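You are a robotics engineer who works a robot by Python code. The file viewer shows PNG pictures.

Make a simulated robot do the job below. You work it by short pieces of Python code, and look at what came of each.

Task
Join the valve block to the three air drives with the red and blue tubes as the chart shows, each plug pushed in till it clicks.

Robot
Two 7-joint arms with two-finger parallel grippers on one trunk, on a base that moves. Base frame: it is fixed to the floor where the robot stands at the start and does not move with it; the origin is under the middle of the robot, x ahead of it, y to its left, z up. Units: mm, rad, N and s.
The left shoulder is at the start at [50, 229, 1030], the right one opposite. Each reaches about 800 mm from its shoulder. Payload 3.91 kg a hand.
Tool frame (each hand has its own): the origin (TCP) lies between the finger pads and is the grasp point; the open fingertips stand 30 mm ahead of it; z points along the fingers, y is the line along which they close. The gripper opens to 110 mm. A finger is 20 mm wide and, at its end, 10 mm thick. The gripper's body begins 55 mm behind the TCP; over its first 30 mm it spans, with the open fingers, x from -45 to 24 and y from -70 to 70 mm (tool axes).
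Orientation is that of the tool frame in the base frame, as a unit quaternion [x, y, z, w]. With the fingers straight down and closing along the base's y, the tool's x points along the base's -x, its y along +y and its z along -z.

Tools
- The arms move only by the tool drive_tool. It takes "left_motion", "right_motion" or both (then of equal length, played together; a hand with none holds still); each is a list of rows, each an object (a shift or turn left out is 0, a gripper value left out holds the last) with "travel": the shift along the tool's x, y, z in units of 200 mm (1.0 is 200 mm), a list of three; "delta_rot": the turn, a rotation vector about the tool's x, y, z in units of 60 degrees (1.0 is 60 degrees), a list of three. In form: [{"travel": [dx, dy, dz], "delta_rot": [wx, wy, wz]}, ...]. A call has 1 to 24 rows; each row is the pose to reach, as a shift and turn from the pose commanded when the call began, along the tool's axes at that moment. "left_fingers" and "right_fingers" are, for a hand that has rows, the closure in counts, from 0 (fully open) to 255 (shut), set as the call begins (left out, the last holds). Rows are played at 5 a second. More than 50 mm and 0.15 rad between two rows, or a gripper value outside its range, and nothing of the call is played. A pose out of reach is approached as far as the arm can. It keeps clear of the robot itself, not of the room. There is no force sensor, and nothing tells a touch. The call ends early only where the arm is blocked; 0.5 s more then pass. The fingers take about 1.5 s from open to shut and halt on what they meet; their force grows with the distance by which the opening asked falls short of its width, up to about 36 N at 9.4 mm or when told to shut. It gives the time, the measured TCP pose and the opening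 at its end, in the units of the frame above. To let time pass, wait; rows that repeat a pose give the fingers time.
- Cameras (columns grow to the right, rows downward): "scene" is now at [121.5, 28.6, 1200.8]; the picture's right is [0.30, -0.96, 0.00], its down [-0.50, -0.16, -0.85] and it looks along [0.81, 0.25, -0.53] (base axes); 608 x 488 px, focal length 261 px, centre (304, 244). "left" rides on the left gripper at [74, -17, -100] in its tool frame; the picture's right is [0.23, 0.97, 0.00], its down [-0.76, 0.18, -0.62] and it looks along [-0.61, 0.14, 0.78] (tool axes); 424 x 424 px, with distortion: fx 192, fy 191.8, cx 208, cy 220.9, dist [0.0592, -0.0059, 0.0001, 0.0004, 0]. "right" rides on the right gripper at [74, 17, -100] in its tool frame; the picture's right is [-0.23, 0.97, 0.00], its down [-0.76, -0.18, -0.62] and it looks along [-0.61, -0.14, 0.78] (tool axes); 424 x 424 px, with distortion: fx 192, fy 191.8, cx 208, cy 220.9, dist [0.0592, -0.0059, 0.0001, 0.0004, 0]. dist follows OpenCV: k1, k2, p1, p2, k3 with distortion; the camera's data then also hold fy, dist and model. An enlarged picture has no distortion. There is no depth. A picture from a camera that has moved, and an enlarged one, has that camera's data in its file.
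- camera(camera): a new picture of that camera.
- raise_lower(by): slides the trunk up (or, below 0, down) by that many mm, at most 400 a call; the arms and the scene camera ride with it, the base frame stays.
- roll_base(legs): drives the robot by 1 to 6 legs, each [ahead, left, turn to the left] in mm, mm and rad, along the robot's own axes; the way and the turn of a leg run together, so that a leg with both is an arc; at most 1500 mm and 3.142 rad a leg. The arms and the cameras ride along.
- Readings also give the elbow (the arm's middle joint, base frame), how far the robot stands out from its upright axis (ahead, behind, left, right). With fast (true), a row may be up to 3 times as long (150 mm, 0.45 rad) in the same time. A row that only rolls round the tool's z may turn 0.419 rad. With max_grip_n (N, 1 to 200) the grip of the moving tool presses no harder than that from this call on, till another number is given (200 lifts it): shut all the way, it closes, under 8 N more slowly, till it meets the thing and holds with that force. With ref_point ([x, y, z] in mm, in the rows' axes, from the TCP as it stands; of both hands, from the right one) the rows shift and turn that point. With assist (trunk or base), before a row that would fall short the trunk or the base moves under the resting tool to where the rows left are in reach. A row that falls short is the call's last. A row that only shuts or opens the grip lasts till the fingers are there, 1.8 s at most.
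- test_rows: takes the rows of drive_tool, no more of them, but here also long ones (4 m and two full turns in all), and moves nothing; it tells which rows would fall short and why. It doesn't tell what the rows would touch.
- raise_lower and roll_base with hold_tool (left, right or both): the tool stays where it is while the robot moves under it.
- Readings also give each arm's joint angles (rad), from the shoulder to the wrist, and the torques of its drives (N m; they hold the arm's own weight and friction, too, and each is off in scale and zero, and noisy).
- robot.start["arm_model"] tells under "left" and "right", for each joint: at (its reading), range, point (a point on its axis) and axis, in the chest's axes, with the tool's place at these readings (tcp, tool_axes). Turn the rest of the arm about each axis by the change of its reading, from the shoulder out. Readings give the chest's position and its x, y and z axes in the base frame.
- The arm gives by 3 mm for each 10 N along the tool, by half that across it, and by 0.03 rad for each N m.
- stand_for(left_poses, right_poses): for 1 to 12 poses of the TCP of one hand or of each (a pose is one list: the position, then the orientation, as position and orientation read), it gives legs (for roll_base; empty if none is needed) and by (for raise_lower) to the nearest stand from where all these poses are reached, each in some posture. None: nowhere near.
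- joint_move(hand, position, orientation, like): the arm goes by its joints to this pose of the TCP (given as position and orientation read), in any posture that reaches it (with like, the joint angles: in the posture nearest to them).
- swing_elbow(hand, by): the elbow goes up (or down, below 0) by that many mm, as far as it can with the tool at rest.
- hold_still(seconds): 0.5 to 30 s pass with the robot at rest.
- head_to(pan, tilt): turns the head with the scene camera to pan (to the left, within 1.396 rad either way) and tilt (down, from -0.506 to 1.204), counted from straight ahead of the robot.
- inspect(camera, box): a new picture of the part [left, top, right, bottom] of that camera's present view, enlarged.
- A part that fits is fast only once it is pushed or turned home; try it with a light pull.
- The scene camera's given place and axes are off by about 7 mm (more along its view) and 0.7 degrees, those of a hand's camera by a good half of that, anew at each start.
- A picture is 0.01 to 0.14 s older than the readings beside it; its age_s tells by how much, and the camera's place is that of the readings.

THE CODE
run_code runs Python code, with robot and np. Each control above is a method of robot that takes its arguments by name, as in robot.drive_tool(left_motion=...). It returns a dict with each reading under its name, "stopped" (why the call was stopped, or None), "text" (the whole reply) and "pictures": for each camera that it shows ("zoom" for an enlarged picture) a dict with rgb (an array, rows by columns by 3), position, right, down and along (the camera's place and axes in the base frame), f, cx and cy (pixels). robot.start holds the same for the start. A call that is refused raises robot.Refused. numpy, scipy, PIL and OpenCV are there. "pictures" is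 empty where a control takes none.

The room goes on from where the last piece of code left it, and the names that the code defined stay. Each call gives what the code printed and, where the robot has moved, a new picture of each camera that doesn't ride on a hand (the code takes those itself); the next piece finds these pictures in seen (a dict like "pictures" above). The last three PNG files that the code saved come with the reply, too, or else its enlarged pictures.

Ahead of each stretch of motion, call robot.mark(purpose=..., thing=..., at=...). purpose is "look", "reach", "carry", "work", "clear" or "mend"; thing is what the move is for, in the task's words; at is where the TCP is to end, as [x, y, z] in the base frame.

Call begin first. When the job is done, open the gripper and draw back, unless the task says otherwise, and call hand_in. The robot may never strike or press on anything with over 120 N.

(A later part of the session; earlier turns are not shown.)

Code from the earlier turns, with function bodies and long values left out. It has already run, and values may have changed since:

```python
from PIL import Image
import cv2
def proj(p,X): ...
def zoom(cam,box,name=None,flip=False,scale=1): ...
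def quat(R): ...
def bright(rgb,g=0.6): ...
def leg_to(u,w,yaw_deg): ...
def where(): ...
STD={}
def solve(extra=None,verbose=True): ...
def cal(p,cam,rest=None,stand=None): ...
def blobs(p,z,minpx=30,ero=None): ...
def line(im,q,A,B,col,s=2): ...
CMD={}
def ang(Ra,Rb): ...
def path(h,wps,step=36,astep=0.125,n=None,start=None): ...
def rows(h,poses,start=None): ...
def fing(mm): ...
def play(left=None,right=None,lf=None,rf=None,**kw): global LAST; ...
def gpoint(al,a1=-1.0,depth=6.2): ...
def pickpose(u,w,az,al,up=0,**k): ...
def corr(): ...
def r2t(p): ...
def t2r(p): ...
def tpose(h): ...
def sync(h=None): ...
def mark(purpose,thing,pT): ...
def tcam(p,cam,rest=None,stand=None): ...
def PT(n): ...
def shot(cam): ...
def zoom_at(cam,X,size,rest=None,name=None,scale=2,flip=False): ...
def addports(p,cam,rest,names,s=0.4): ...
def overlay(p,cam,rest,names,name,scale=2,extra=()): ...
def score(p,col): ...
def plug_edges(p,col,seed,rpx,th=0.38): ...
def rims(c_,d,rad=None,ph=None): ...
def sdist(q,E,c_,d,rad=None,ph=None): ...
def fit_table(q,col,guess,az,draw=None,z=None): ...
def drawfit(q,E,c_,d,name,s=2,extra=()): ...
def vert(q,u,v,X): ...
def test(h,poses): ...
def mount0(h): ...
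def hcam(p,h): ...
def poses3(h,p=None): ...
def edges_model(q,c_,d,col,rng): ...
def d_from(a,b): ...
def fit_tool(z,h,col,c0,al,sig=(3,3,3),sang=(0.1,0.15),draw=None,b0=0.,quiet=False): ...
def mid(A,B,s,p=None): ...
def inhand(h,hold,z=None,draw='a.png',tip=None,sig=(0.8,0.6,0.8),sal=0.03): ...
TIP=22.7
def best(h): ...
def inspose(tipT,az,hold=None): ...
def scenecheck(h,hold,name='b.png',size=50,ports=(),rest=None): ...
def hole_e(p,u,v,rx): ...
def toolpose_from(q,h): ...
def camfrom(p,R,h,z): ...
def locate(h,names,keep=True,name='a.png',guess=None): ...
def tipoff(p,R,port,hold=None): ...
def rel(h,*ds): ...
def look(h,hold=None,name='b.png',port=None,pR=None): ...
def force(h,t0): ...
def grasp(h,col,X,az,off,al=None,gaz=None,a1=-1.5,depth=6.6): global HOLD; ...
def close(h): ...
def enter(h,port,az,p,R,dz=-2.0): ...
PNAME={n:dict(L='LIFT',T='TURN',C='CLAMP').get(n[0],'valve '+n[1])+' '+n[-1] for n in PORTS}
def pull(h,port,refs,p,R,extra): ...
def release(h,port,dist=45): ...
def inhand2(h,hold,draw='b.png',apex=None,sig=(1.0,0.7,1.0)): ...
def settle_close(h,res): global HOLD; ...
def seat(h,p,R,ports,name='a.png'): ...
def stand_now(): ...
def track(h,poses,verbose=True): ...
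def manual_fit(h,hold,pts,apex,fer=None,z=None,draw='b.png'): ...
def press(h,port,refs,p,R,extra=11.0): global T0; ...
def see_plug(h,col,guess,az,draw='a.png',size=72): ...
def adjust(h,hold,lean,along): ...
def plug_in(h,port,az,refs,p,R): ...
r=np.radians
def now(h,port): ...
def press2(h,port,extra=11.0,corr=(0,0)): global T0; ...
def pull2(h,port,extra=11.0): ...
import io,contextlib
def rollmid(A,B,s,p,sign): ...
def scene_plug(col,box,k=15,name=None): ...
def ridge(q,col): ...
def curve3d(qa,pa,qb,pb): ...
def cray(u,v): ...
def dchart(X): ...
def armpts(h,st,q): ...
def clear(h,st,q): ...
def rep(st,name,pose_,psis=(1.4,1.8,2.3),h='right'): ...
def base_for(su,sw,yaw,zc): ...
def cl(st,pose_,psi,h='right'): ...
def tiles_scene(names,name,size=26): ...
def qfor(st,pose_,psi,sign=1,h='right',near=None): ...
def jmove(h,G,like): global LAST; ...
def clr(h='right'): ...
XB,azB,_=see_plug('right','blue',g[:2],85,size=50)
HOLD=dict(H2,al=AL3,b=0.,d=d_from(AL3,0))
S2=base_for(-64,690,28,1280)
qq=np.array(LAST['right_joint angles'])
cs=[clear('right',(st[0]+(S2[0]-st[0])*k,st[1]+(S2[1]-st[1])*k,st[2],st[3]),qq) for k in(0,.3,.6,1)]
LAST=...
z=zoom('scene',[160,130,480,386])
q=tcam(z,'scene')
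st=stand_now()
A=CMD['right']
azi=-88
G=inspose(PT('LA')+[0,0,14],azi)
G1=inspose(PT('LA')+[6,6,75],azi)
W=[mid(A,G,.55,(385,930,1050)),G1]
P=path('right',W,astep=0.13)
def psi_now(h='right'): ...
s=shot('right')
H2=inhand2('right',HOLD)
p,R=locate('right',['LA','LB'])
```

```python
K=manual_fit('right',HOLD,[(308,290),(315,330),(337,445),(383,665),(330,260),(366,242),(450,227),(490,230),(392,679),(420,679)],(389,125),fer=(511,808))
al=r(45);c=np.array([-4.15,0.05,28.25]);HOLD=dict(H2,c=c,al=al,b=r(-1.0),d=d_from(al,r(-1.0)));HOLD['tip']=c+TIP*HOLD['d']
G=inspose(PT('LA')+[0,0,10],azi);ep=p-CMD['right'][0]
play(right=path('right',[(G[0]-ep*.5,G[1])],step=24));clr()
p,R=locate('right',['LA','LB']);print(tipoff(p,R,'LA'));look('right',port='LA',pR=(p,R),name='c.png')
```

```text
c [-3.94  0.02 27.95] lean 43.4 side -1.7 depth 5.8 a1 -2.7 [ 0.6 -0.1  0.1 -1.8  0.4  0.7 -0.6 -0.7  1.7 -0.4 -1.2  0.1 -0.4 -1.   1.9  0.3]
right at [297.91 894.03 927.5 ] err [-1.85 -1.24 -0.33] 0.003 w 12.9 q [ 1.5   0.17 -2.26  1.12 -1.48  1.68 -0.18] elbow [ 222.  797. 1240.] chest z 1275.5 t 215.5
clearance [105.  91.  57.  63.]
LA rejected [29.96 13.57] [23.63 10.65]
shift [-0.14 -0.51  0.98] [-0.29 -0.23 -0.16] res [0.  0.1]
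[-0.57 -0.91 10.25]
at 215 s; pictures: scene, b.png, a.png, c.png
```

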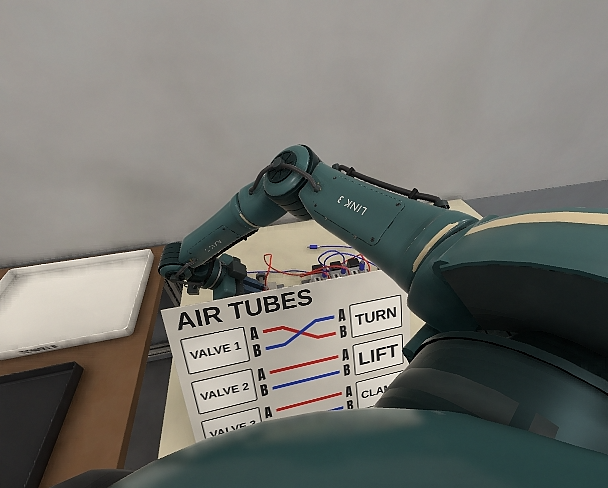

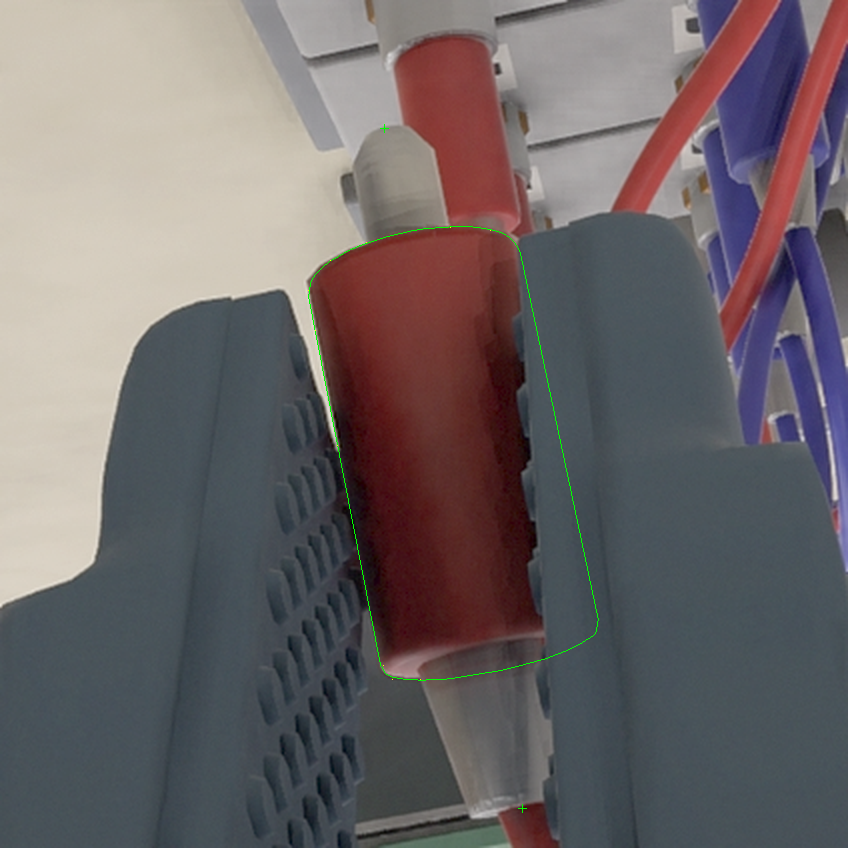

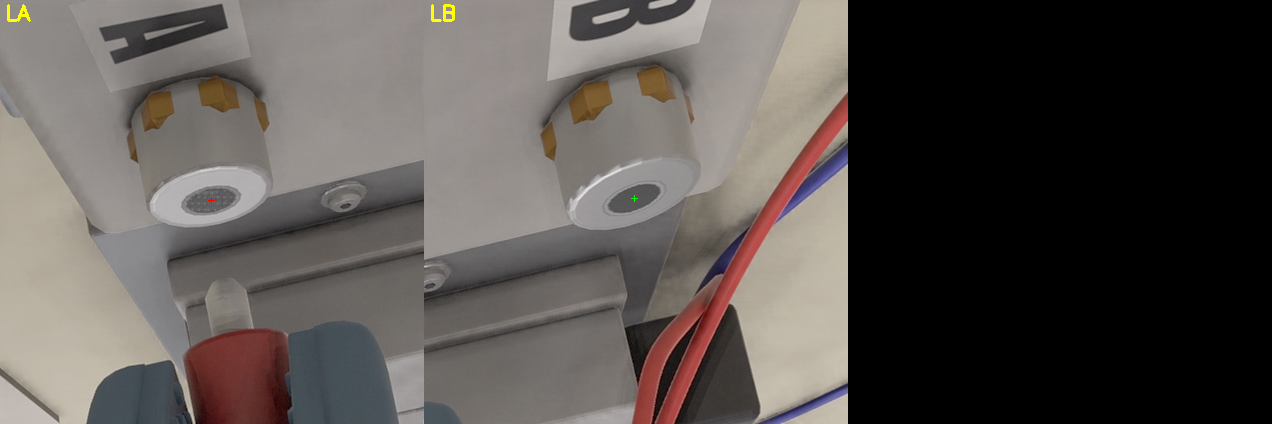

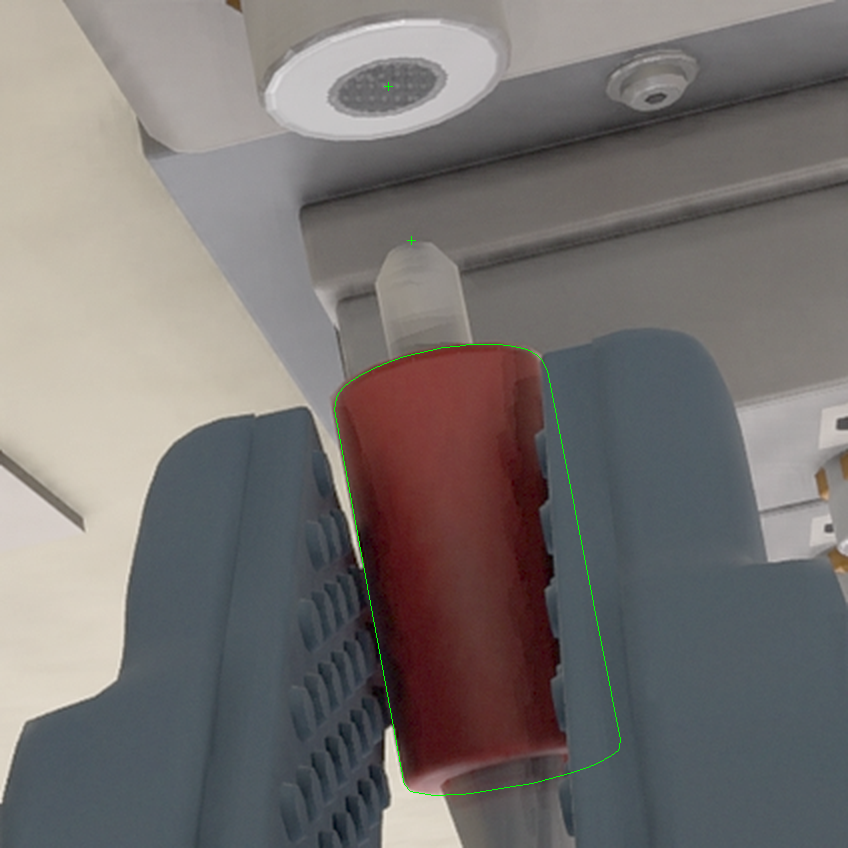

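```python
SH=p-best('right')[0]
ep=p-CMD['right'][0];eR=R@CMD['right'][1].T
mark('work','plug of the red tube into '+PNAME['LA'],inspose(PT('LA')-[0,0,10],azi)[0])
def at_depth(port,k):
    a,b=inspose(PT(port)+[0,0,k],azi);return (a-ep,eR.T@b)
play(right=[at_depth('LA',5),at_depth('LA',1.5)]);T0=np.array(LAST['right_joint torques'])
p,R=locate('right',['LB'],keep=False,name=None);o=tipoff(p,R,'LA');print('above',o);ep=ep+o*[1,1,0]*.8
IM=[]
for k in(-3,-6,-9):
    with contextlib.redirect_stdout(io.StringIO()):
        play(right=[at_depth('LA',k)]);p,R=locate('right',['LB'],keep=False,name=None)
    o=tipoff(p,R,'LA');print(k,o,'F',force('right',T0),'err',tpose('right')[0]-CMD['right'][0])
    IM.append(bright(zoom('right',[180,152,228,200])['rgb']))
    if np.hypot(o[0],o[1])>2 or o[2]>0: break
Image.fromarray(np.hstack(IM)).save('a.png')
```

```text
right at [299.74 895.93 920.  ] err [-0.59 -0.33  0.96] 0.004 w 12.9 q [ 1.48  0.16 -2.26  1.09 -1.48  1.67 -0.19] elbow [ 222.  800. 1234.] chest z 1275.4 t 216.2
shift [-0.3  -0.08  0.03] [-0.03  0.07 -0.07] res [-0.  0.]
above [0.75 0.89 1.69]
-3 [ 0.12  0.73 -1.92] F [-0.68  2.3   2.59] err [-0.27  0.61  1.66]
-6 [-0.06  1.53 -2.87] F [-1.24  2.72  5.64] err [1.01 1.17 3.96]
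-9 [ 0.01  1.16 -4.92] F [-1.51  1.92  8.54] err [-0.23  0.1   5.26]
at 218 s; pictures: scene, a.png
```

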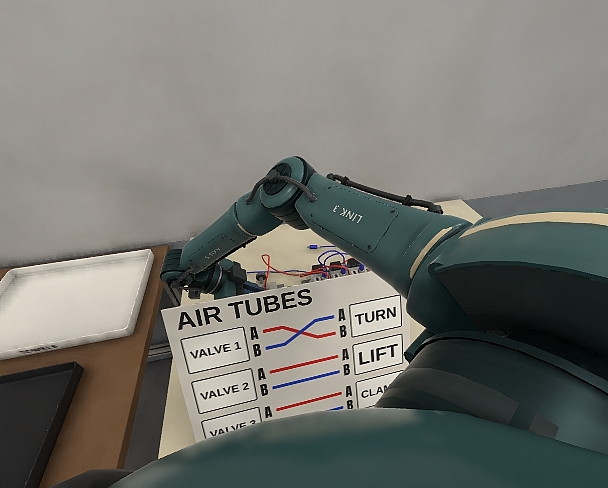

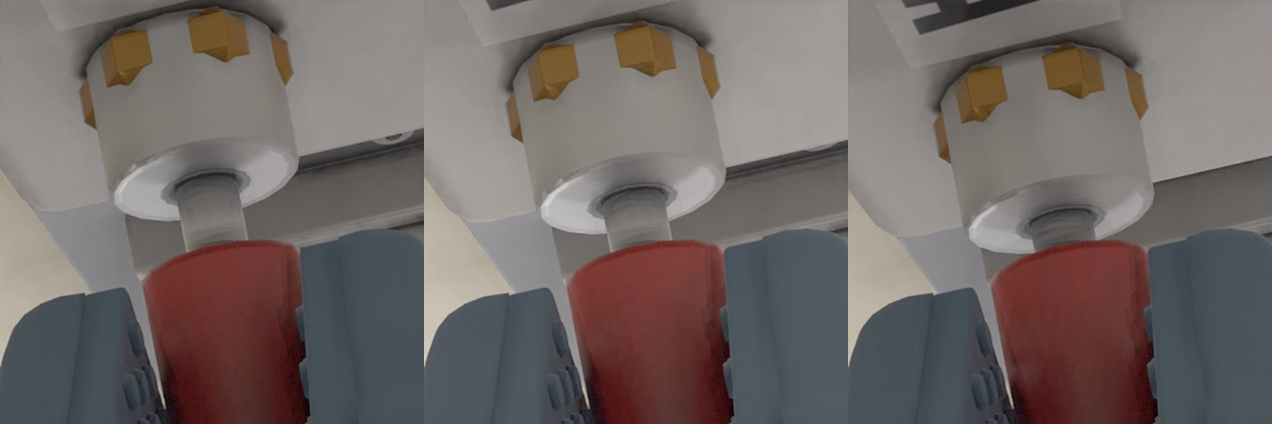

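```python
ep=ep-[0,0.6,0];IM=[]
for k in(-12,-15,-18,-21):
    with contextlib.redirect_stdout(io.StringIO()):
        play(right=[at_depth('LA',k)]);p,R=locate('right',['LB'],keep=False,name=None)
    o=tipoff(p,R,'LA');print(k,o,'F',force('right',T0),'err',tpose('right')[0]-CMD['right'][0])
    IM.append(bright(zoom('right',[180,152,228,200])['rgb']))
    if np.hypot(o[0],o[1])>2.6: break
Image.fromarray(np.hstack(IM)).save('a.png');look('right',port='LA',pR=(p,R),name='b.png');clr()
```

```text
-12 [-0.09  1.64 -7.71] F [-2.49  0.64  9.12] err [-0.65  1.06  5.46]
-15 [-0.09  1.56 -9.64] F [-3.07 -0.28 12.33] err [-0.43  1.24  6.06]
-18 [-0.08  1.46 -9.67] F [-2.5   0.96 18.59] err [-0.51  1.35  8.96]
-21 [-0.09  1.4  -9.71] F [-4.01 -1.1  25.14] err [-0.49  1.55 11.76]
clearance [85. 67. 44. 69.]
at 220 s; pictures: scene, a.png, b.png
```

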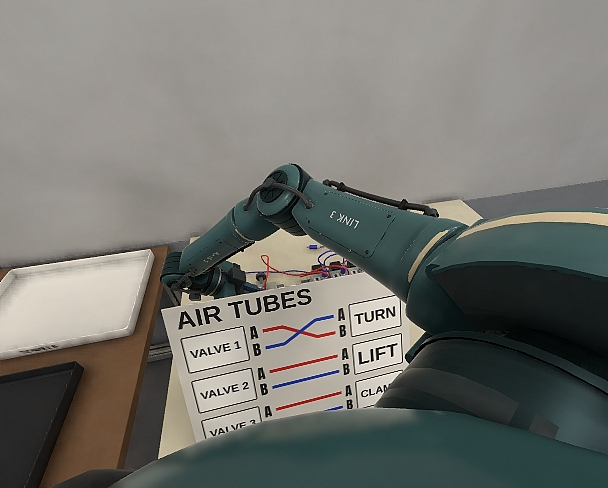

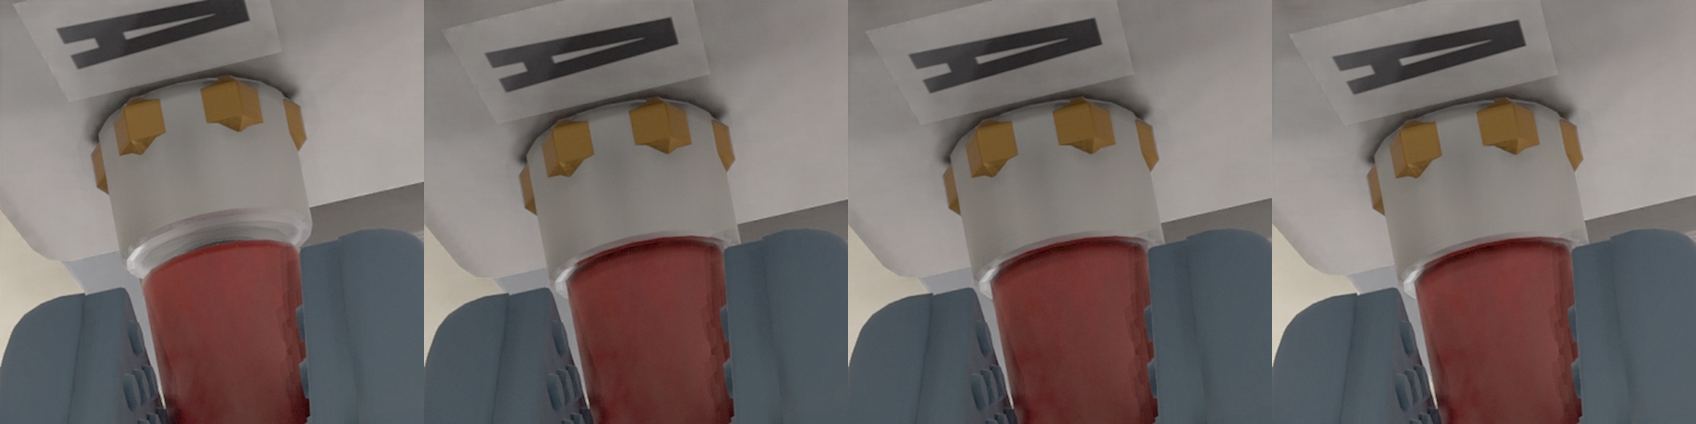

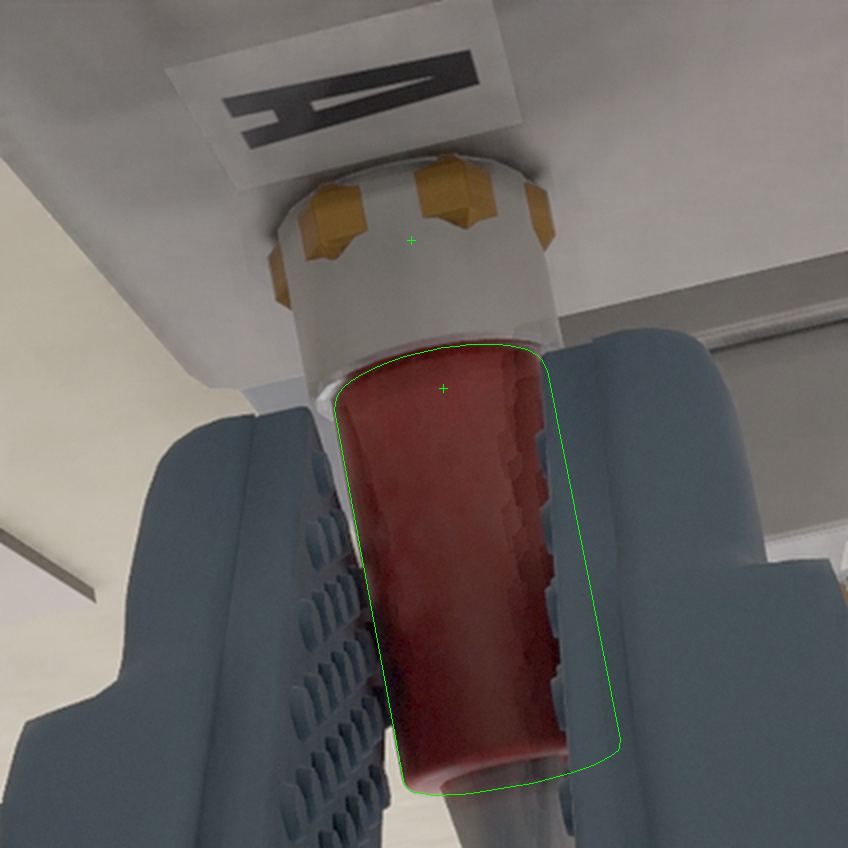

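```python
mark('work','light pull on the plug in '+PNAME['LA'],at_depth('LA',-6)[0]);IM=[]
for ks in((-15,-10),(-7.5,),(-6,),(-4.5,)):
    with contextlib.redirect_stdout(io.StringIO()):
        play(right=[at_depth('LA',k) for k in ks]);p,R=locate('right',['LB'],keep=False,name=None)
    o=tipoff(p,R,'LA');print(ks[-1],o,'F',force('right',T0),'err',tpose('right')[0]-CMD['right'][0])
    IM.append(bright(zoom('right',[180,152,228,200])['rgb']))
    if o[2]>-8.3: break
Image.fromarray(np.hstack(IM)).save('a.png')
```

```text
-10 [-0.17  1.49 -9.59] F [0.18 2.71 0.86] err [ 0.02 -0.12  0.86]
-7.5 [-0.1   1.21 -9.59] F [-1.    2.18 -7.61] err [ 0.3  -0.26 -1.44]
-6 [-0.04  0.93 -8.59] F [-1.57  2.56 -8.59] err [ 0.42 -1.78 -3.04]
-4.5 [-0.11  1.16 -7.47] F [-1.78  2.68 -8.93] err [ 0.32 -0.96 -2.14]
at 222 s; pictures: scene, a.png
```

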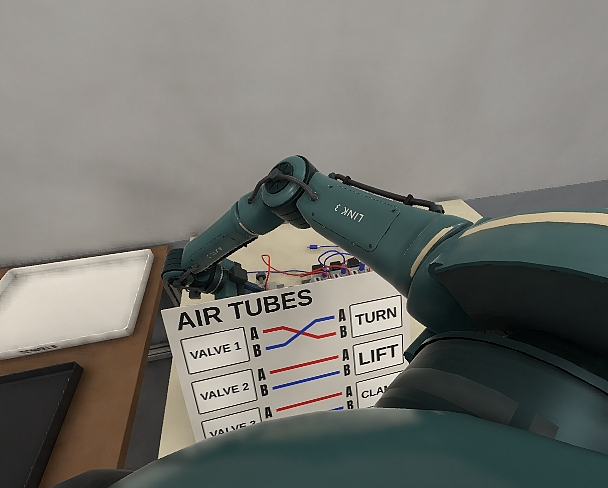

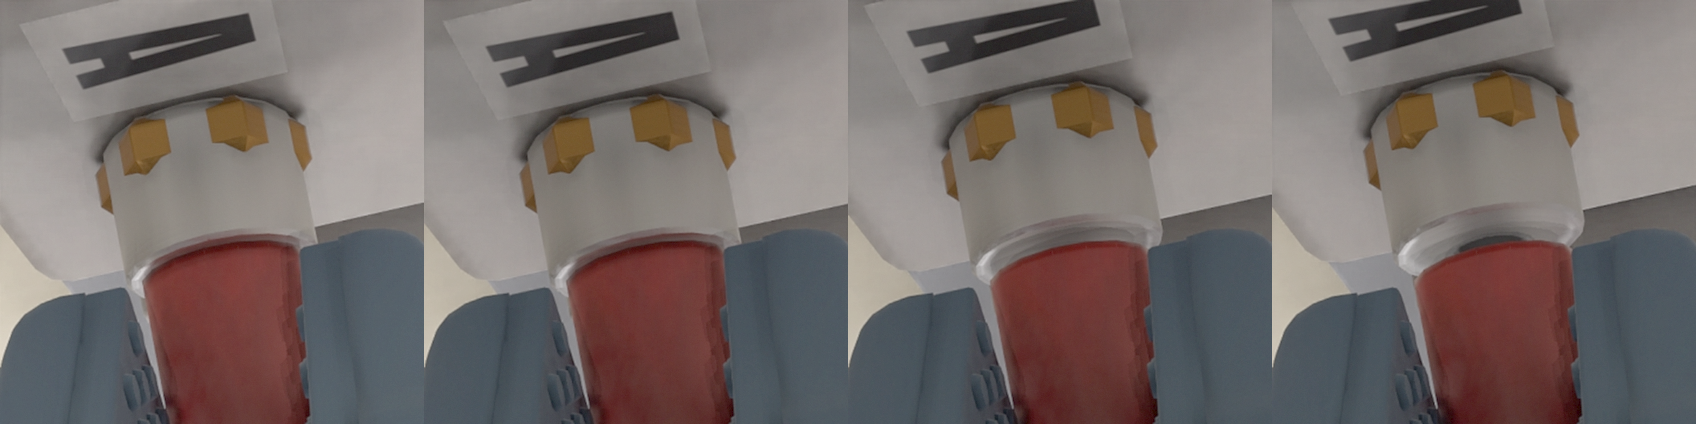

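```python
mark('work','plug of the red tube into '+PNAME['LA'],inspose(PT('LA')-[0,0,10],azi)[0]);IM=[]
for ks in((-7.7,),(-11,),(-12.3,),(-13,),(-13.7,),(-14.5,),(-20,-27)):
    with contextlib.redirect_stdout(io.StringIO()):
        play(right=[at_depth('LA',k) for k in ks]);p,R=locate('right',['LB'],keep=False,name=None)
    o=tipoff(p,R,'LA');print(ks[-1],o,'F',force('right',T0),'err',tpose('right')[0]-CMD['right'][0])
    IM.append(bright(zoom('right',[180,152,228,200])['rgb']))
Image.fromarray(np.vstack([np.hstack(IM[:4]),np.hstack(IM[4:]+[IM[0]*0])])).save('a.png');clr()
```

```text
-7.7 [-0.14  1.37 -7.29] F [-2.82  1.94 -1.43] err [ 0.24 -0.75  1.06]
-11 [-0.16  1.39 -7.29] F [-1.91  0.86  5.03] err [ 0.08 -0.43  4.16]
-12.3 [-0.16  1.36 -7.35] F [-1.76  2.21  8.59] err [-0.02 -0.42  5.36]
-13 [-0.22  1.72 -7.94] F [-1.73  0.97  8.71] err [-1.    0.6   5.76]
-13.7 [-0.18  1.5  -8.95] F [-3.03  2.19  8.68] err [-1.08  0.81  4.26]
-14.5 [-0.22  1.63 -9.52] F [-1.6   2.36  9.47] err [-0.24  1.12  5.76]
-27 [  0.66   1.38 -14.1 ] F [-6.32 -1.97 29.89] err [-0.71  0.57 12.96]
clearance [80. 62. 42. 72.]
at 226 s; pictures: scene, a.png
```

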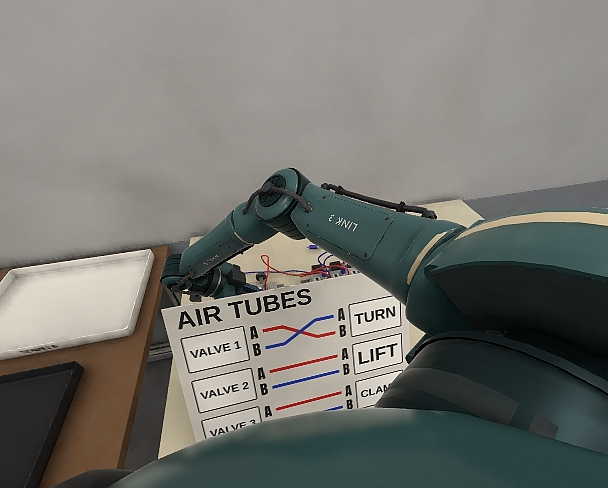

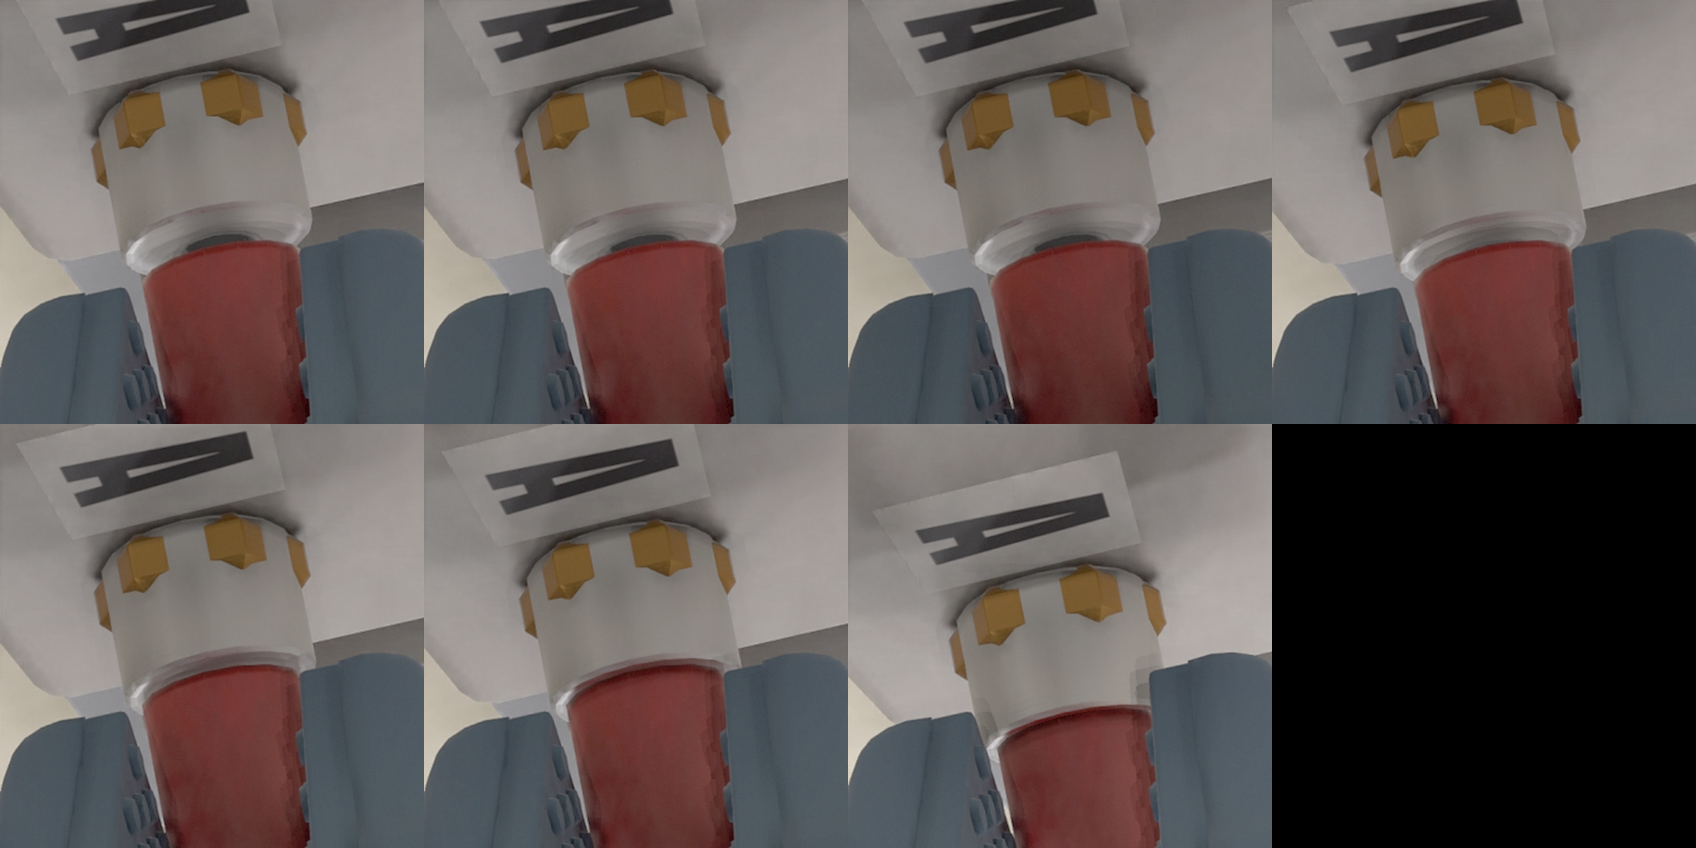

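```python
mark('work','light pull on the plug in '+PNAME['LA'],at_depth('LA',-13)[0])
play(right=[at_depth('LA',-19),at_depth('LA',-12.8)]);p,R=locate('right',['LB'],keep=False,name=None)
print(tipoff(p,R,'LA'),'F',force('right',T0))
Image.fromarray(bright(zoom('right',[168,150,240,222])['rgb'])).resize((848,848),Image.LANCZOS).save('a.png')
s=shot('right');Image.fromarray(bright(s['rgb'])).resize((848,848),Image.LANCZOS).save('b.png')
z=zoom('scene',[200,220,400,380]);Image.fromarray(bright(z['rgb'])).resize((1216,976),Image.LANCZOS).save('c.png')
```

```text
right at [299.49 897.17 904.1 ] err [-0.25  1.02 -0.64] 0.001 w 12.9 q [ 1.44  0.14 -2.26  1.04 -1.5   1.66 -0.2 ] elbow [ 220.  803. 1224.] chest z 1275.8 t 226.3
shift [-0.13 -0.17  0.46] [-0.1  -0.11 -0.07] res [-0.   0.1]
[  0.03   0.96 -13.51] F [-0.35  1.21 -2.52]
at 226 s; pictures: scene, a.png, b.png, c.png
```

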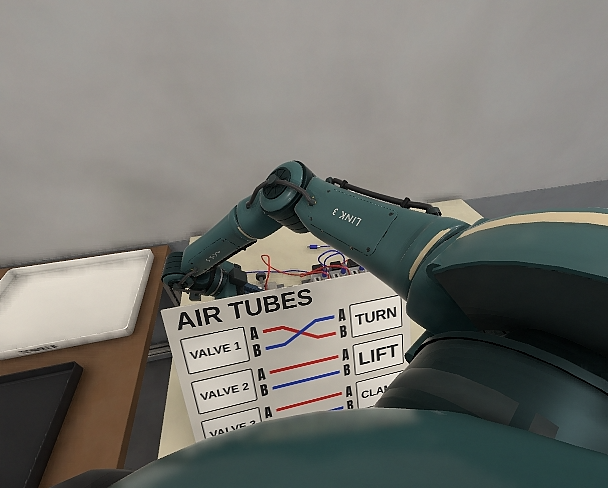

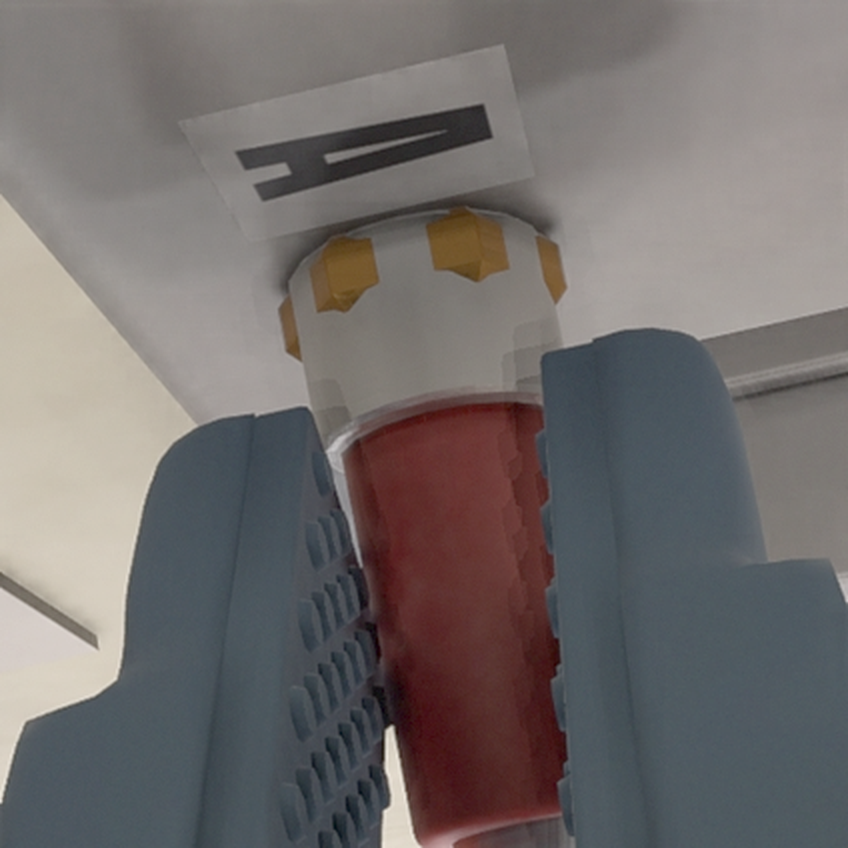

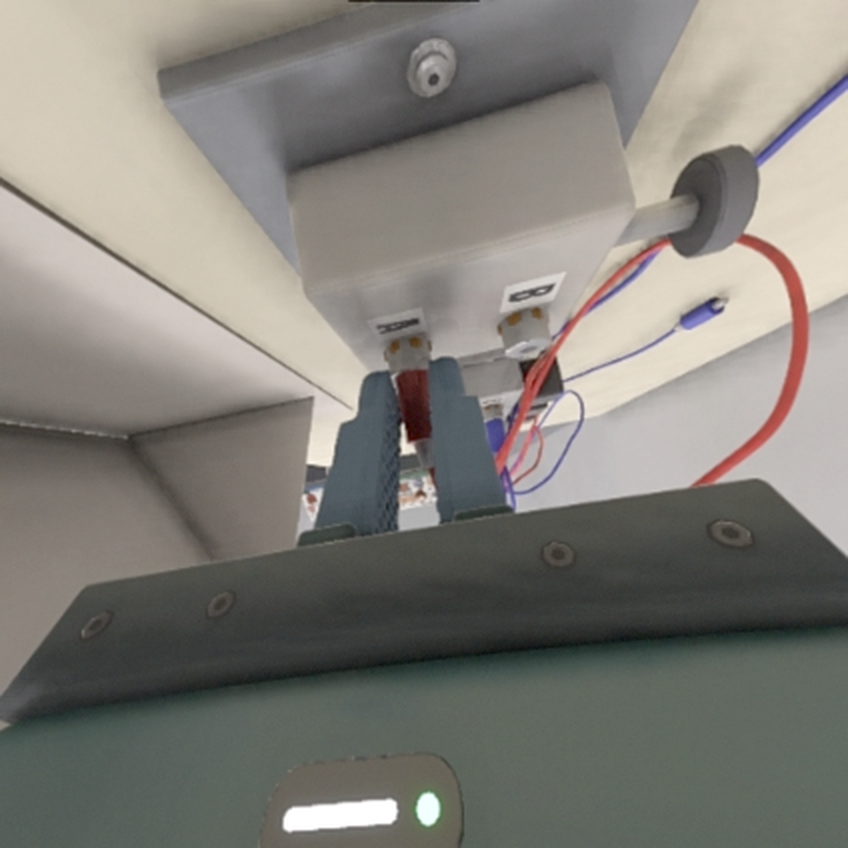

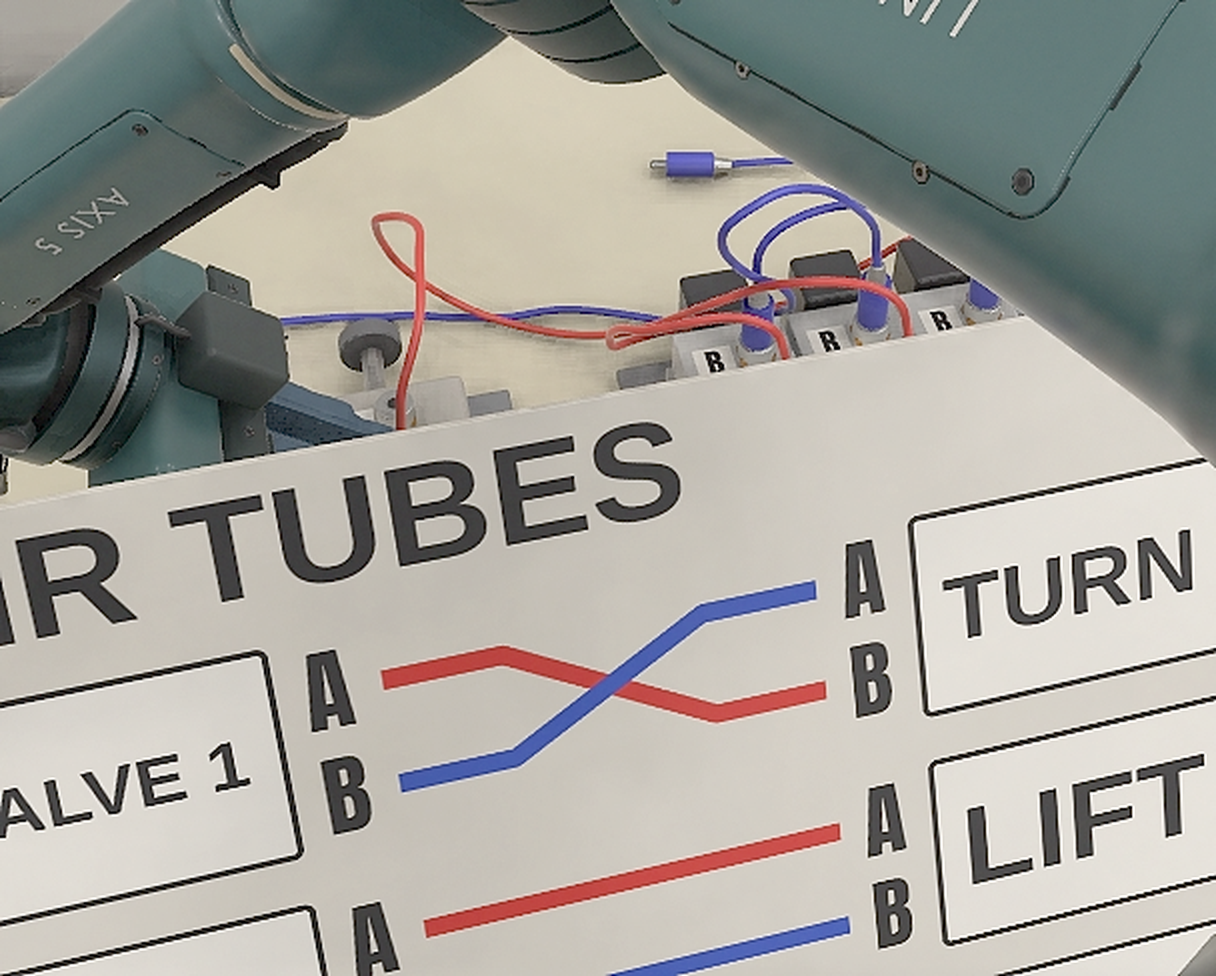

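```python
def lowview(h,p,R,names,name,size=24):
    T=[];full=shot(h)
    for n in names:
        X=PT(n)+[0,0,3];cam=camfrom(p,R,h,full);u,v=proj(cam,X);dist=np.linalg.norm(X-cam['position']);sz=max(size*300/dist,20)
        l,t=np.clip(u-sz/2,0,424-sz),np.clip(v-sz/2,0,424-sz);z=zoom(h,[l,t,l+sz,t+sz]);im=np.ascontiguousarray(bright(z['rgb'])[::-1,::-1])
        cv2.putText(im,'%s el %.0f'%(n,np.degrees(np.arcsin((cam['position'][2]-879)/dist))),(5,20),0,.6,(255,255,0),2);T.append(im)
    k=min(4,len(T))
    while len(T)%k: T.append(T[0]*0)
    Image.fromarray(np.vstack([np.hstack(T[i:i+k]) for i in range(0,len(T),k)])).save(name)
lowview('right',p,R,['V1B','V2B'],'a.png')
st=stand_now()
for up in(110,70,45,0):
    x=pickpose(XB[0],XB[1],80,r(47),up=up);print(up,[(k,int(clear('right',st,qfor(st,x,k)).min())) for k in(1.5,1.8,2.1,2.4)],qfor(st,x,2.1))
```

```text
110 [(1.5, 30), (1.8, 72), (2.1, 111), (2.4, 141)] [ 1.53  0.71 -2.16  1.12 -0.44  0.5  -1.23]
70 [(1.5, 12), (1.8, 50), (2.1, 84), (2.4, 112)] [ 1.42  0.66 -2.12  1.02 -0.37  0.49 -1.34]
45 [(1.5, 0), (1.8, 35), (2.1, 66), (2.4, 91)] [ 1.34  0.63 -2.09  0.94 -0.32  0.5  -1.42]
0 [(1.5, -20), (1.8, 6), (2.1, 30), (2.4, 49)] [ 1.21  0.54 -2.04  0.74 -0.23  0.55 -1.56]
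at 226 s; pictures: a.png
```

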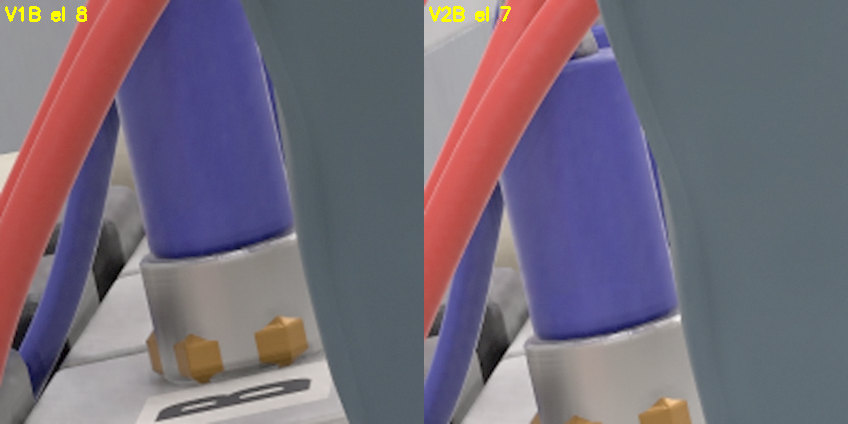

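```python
play(right=release('right','LA'),rf=30)
p,R=best('right');lowview('right',p,R,['LA','V1A','V1B'],'c.png')
A1=CMD['right'];AL5=r(47)
G=pickpose(XB[0],XB[1],80,AL5,up=75)
W=[mid(A1,G,.15,A1[0]+[18,15,55]),mid(A1,G,.6,(400,962,1020)),G]
P=path('right',W,astep=0.13)
print([int(clear('right',st,qfor(st,x,1.55)).min()) for x in P])
mark('reach','free plug of the blue tube from valve 2 B',pickpose(XB[0],XB[1],80,AL5)[0])
if test('right',P): play(right=P);clr();print('psi',psi_now())
s=shot('right');Image.fromarray(bright(s['rgb'])).resize((848,848),Image.LANCZOS).save('b.png')
X,az,off=see_plug('right','blue',XB[:2],azB,size=64)
```

```text
right at [298.84 928.16 935.8 ] err [0.78 0.17 1.31] 0.005 w 29.8 q [ 1.47  0.08 -2.23  0.98 -1.46  1.73 -0.23] elbow [ 211.  824. 1232.] chest z 1276.3 t 227.9
[32, 58, 72, 83, 90, 95, 97, 95, 88, 74, 56, 33, 20]
right at [450.29 939.98 926.7 ] err [ 0.33 -0.42  1.39] 0.006 w 29.8 q [ 1.14  0.73 -1.52  1.04 -1.07  0.64 -0.99] elbow [ 223.  623. 1178.] chest z 1275.5 t 230.9
clearance [ 47.  31.  56. 198.]
psi 1.6275252632349102
in tool c [-54.74  -1.31  81.67] lean 51.8 side -7.2 tip [-37.04  -4.15  95.59] n 220 med|e| 0.24 bias 0.07
plug at [452.35 955.85 829.37] -> [452.29 956.03 828.2 ] az 87.1 pitch 4.9
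at 231 s; pictures: scene, c.png, b.png, a.png
```

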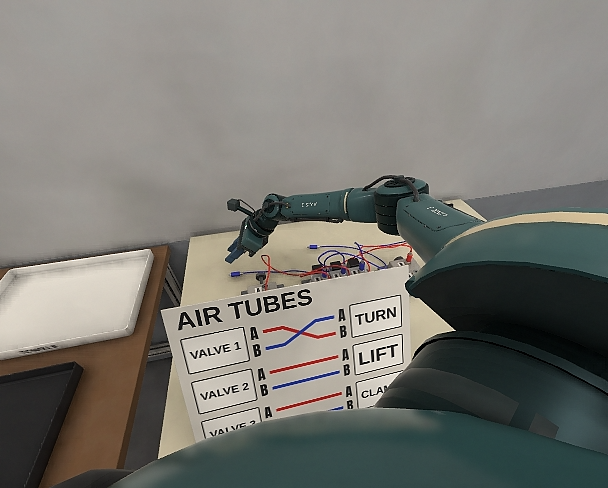

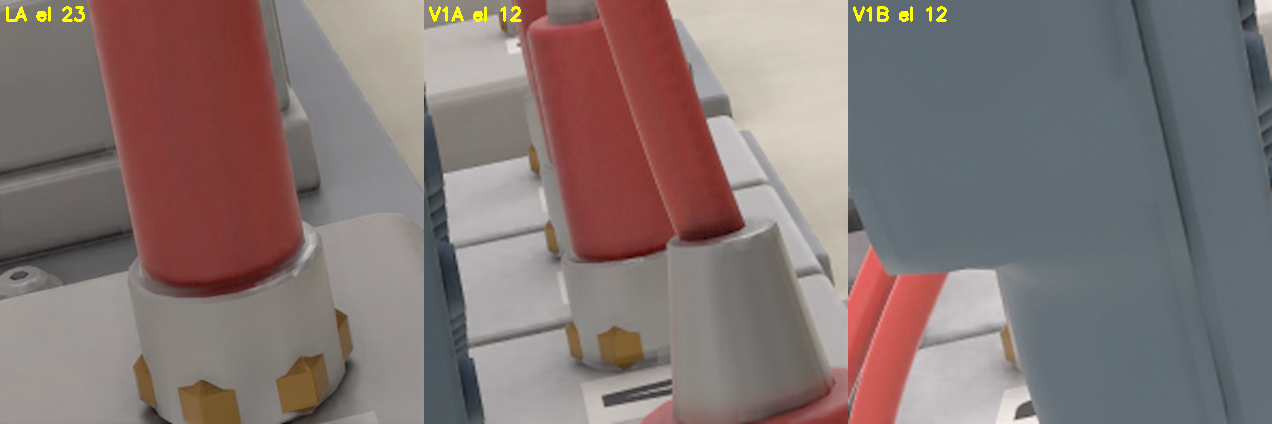

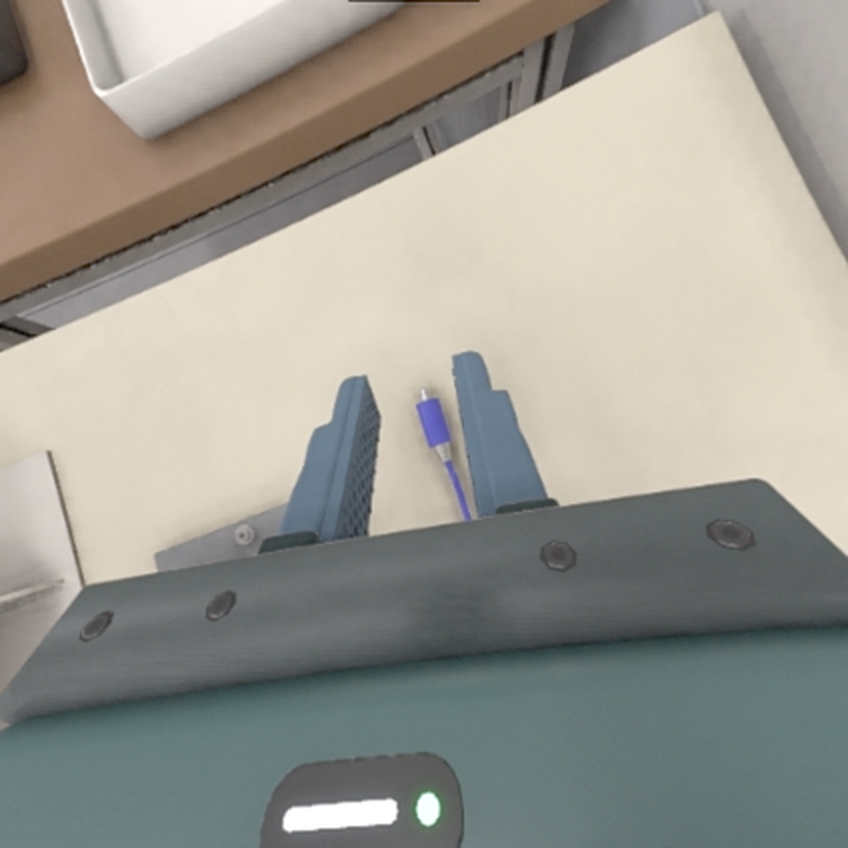

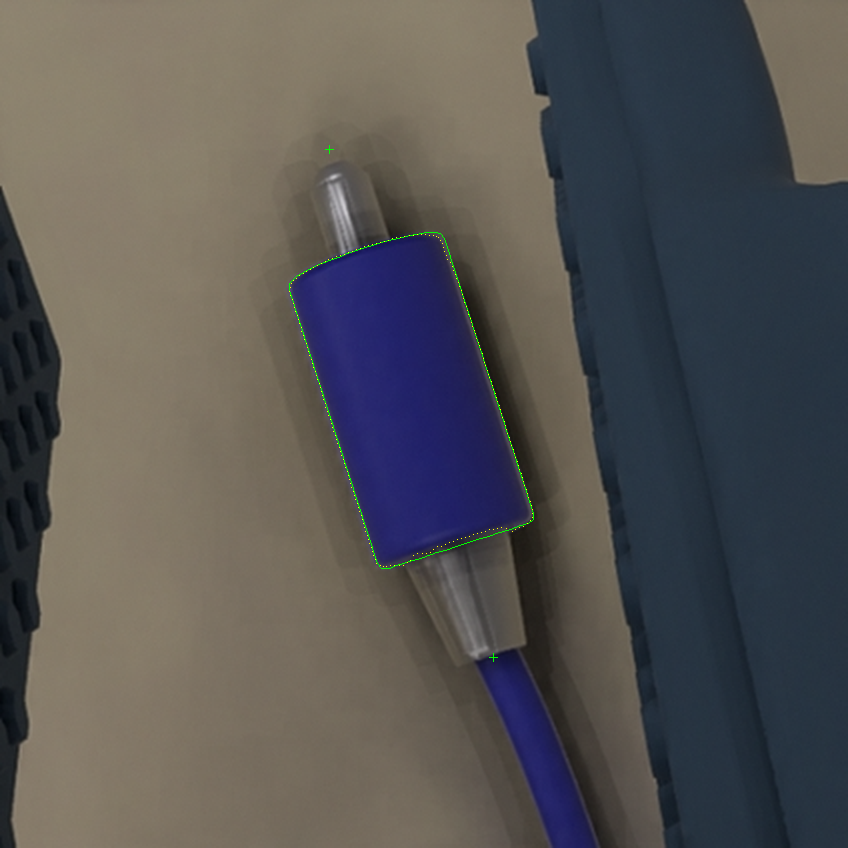

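```python
LAST=robot.swing_elbow(hand='right',by=90);print(LAST['stopped'],LAST['time'],np.array(LAST['right_joint angles']),tpose('right')[0]-CMD['right'][0]);clr();print('psi',psi_now())
G=pickpose(X[0],X[1],81,AL5,up=30)
play(right=path('right',[(G[0]-off*[1,1,0],G[1])],step=24));clr();print('psi',psi_now())
X,az,off=see_plug('right','blue',X[:2],az,size=72)
z=zoom('scene',[200,190,400,350]);Image.fromarray(bright(z['rgb'])).resize((1216,976),Image.LANCZOS).save('c.png')
```

```text
stopped (right hand): the arm was blocked; the commanded pose is now the measured one 233.5 [ 1.47  0.64 -2.23  1.03 -0.21  0.47 -1.43] [ 0.82 -0.48 -9.11]
clearance [ 96.  88. 106. 197.]
psi 2.1889890130984737
right at [449.46 943.2  869.3 ] err [ -0.11   0.77 -11.01] 0.002 w 29.8 q [ 1.31  0.57 -2.12  0.86 -0.2   0.52 -1.53] elbow [ 238.  671. 1191.] chest z 1268.9 t 234.4
clearance [ 61.  49.  72. 208.]
psi 2.145308532568019
in tool c [-17.3    1.77  36.08] lean 47.8 side -6.3 tip [-0.59 -0.74 51.24] n 200 med|e| 0.16 bias 0.06
plug at [452.68 954.84 831.23] -> [452.48 955.38 828.2 ] az 87.3 pitch 0.9
at 234 s; pictures: scene, a.png, c.png
```

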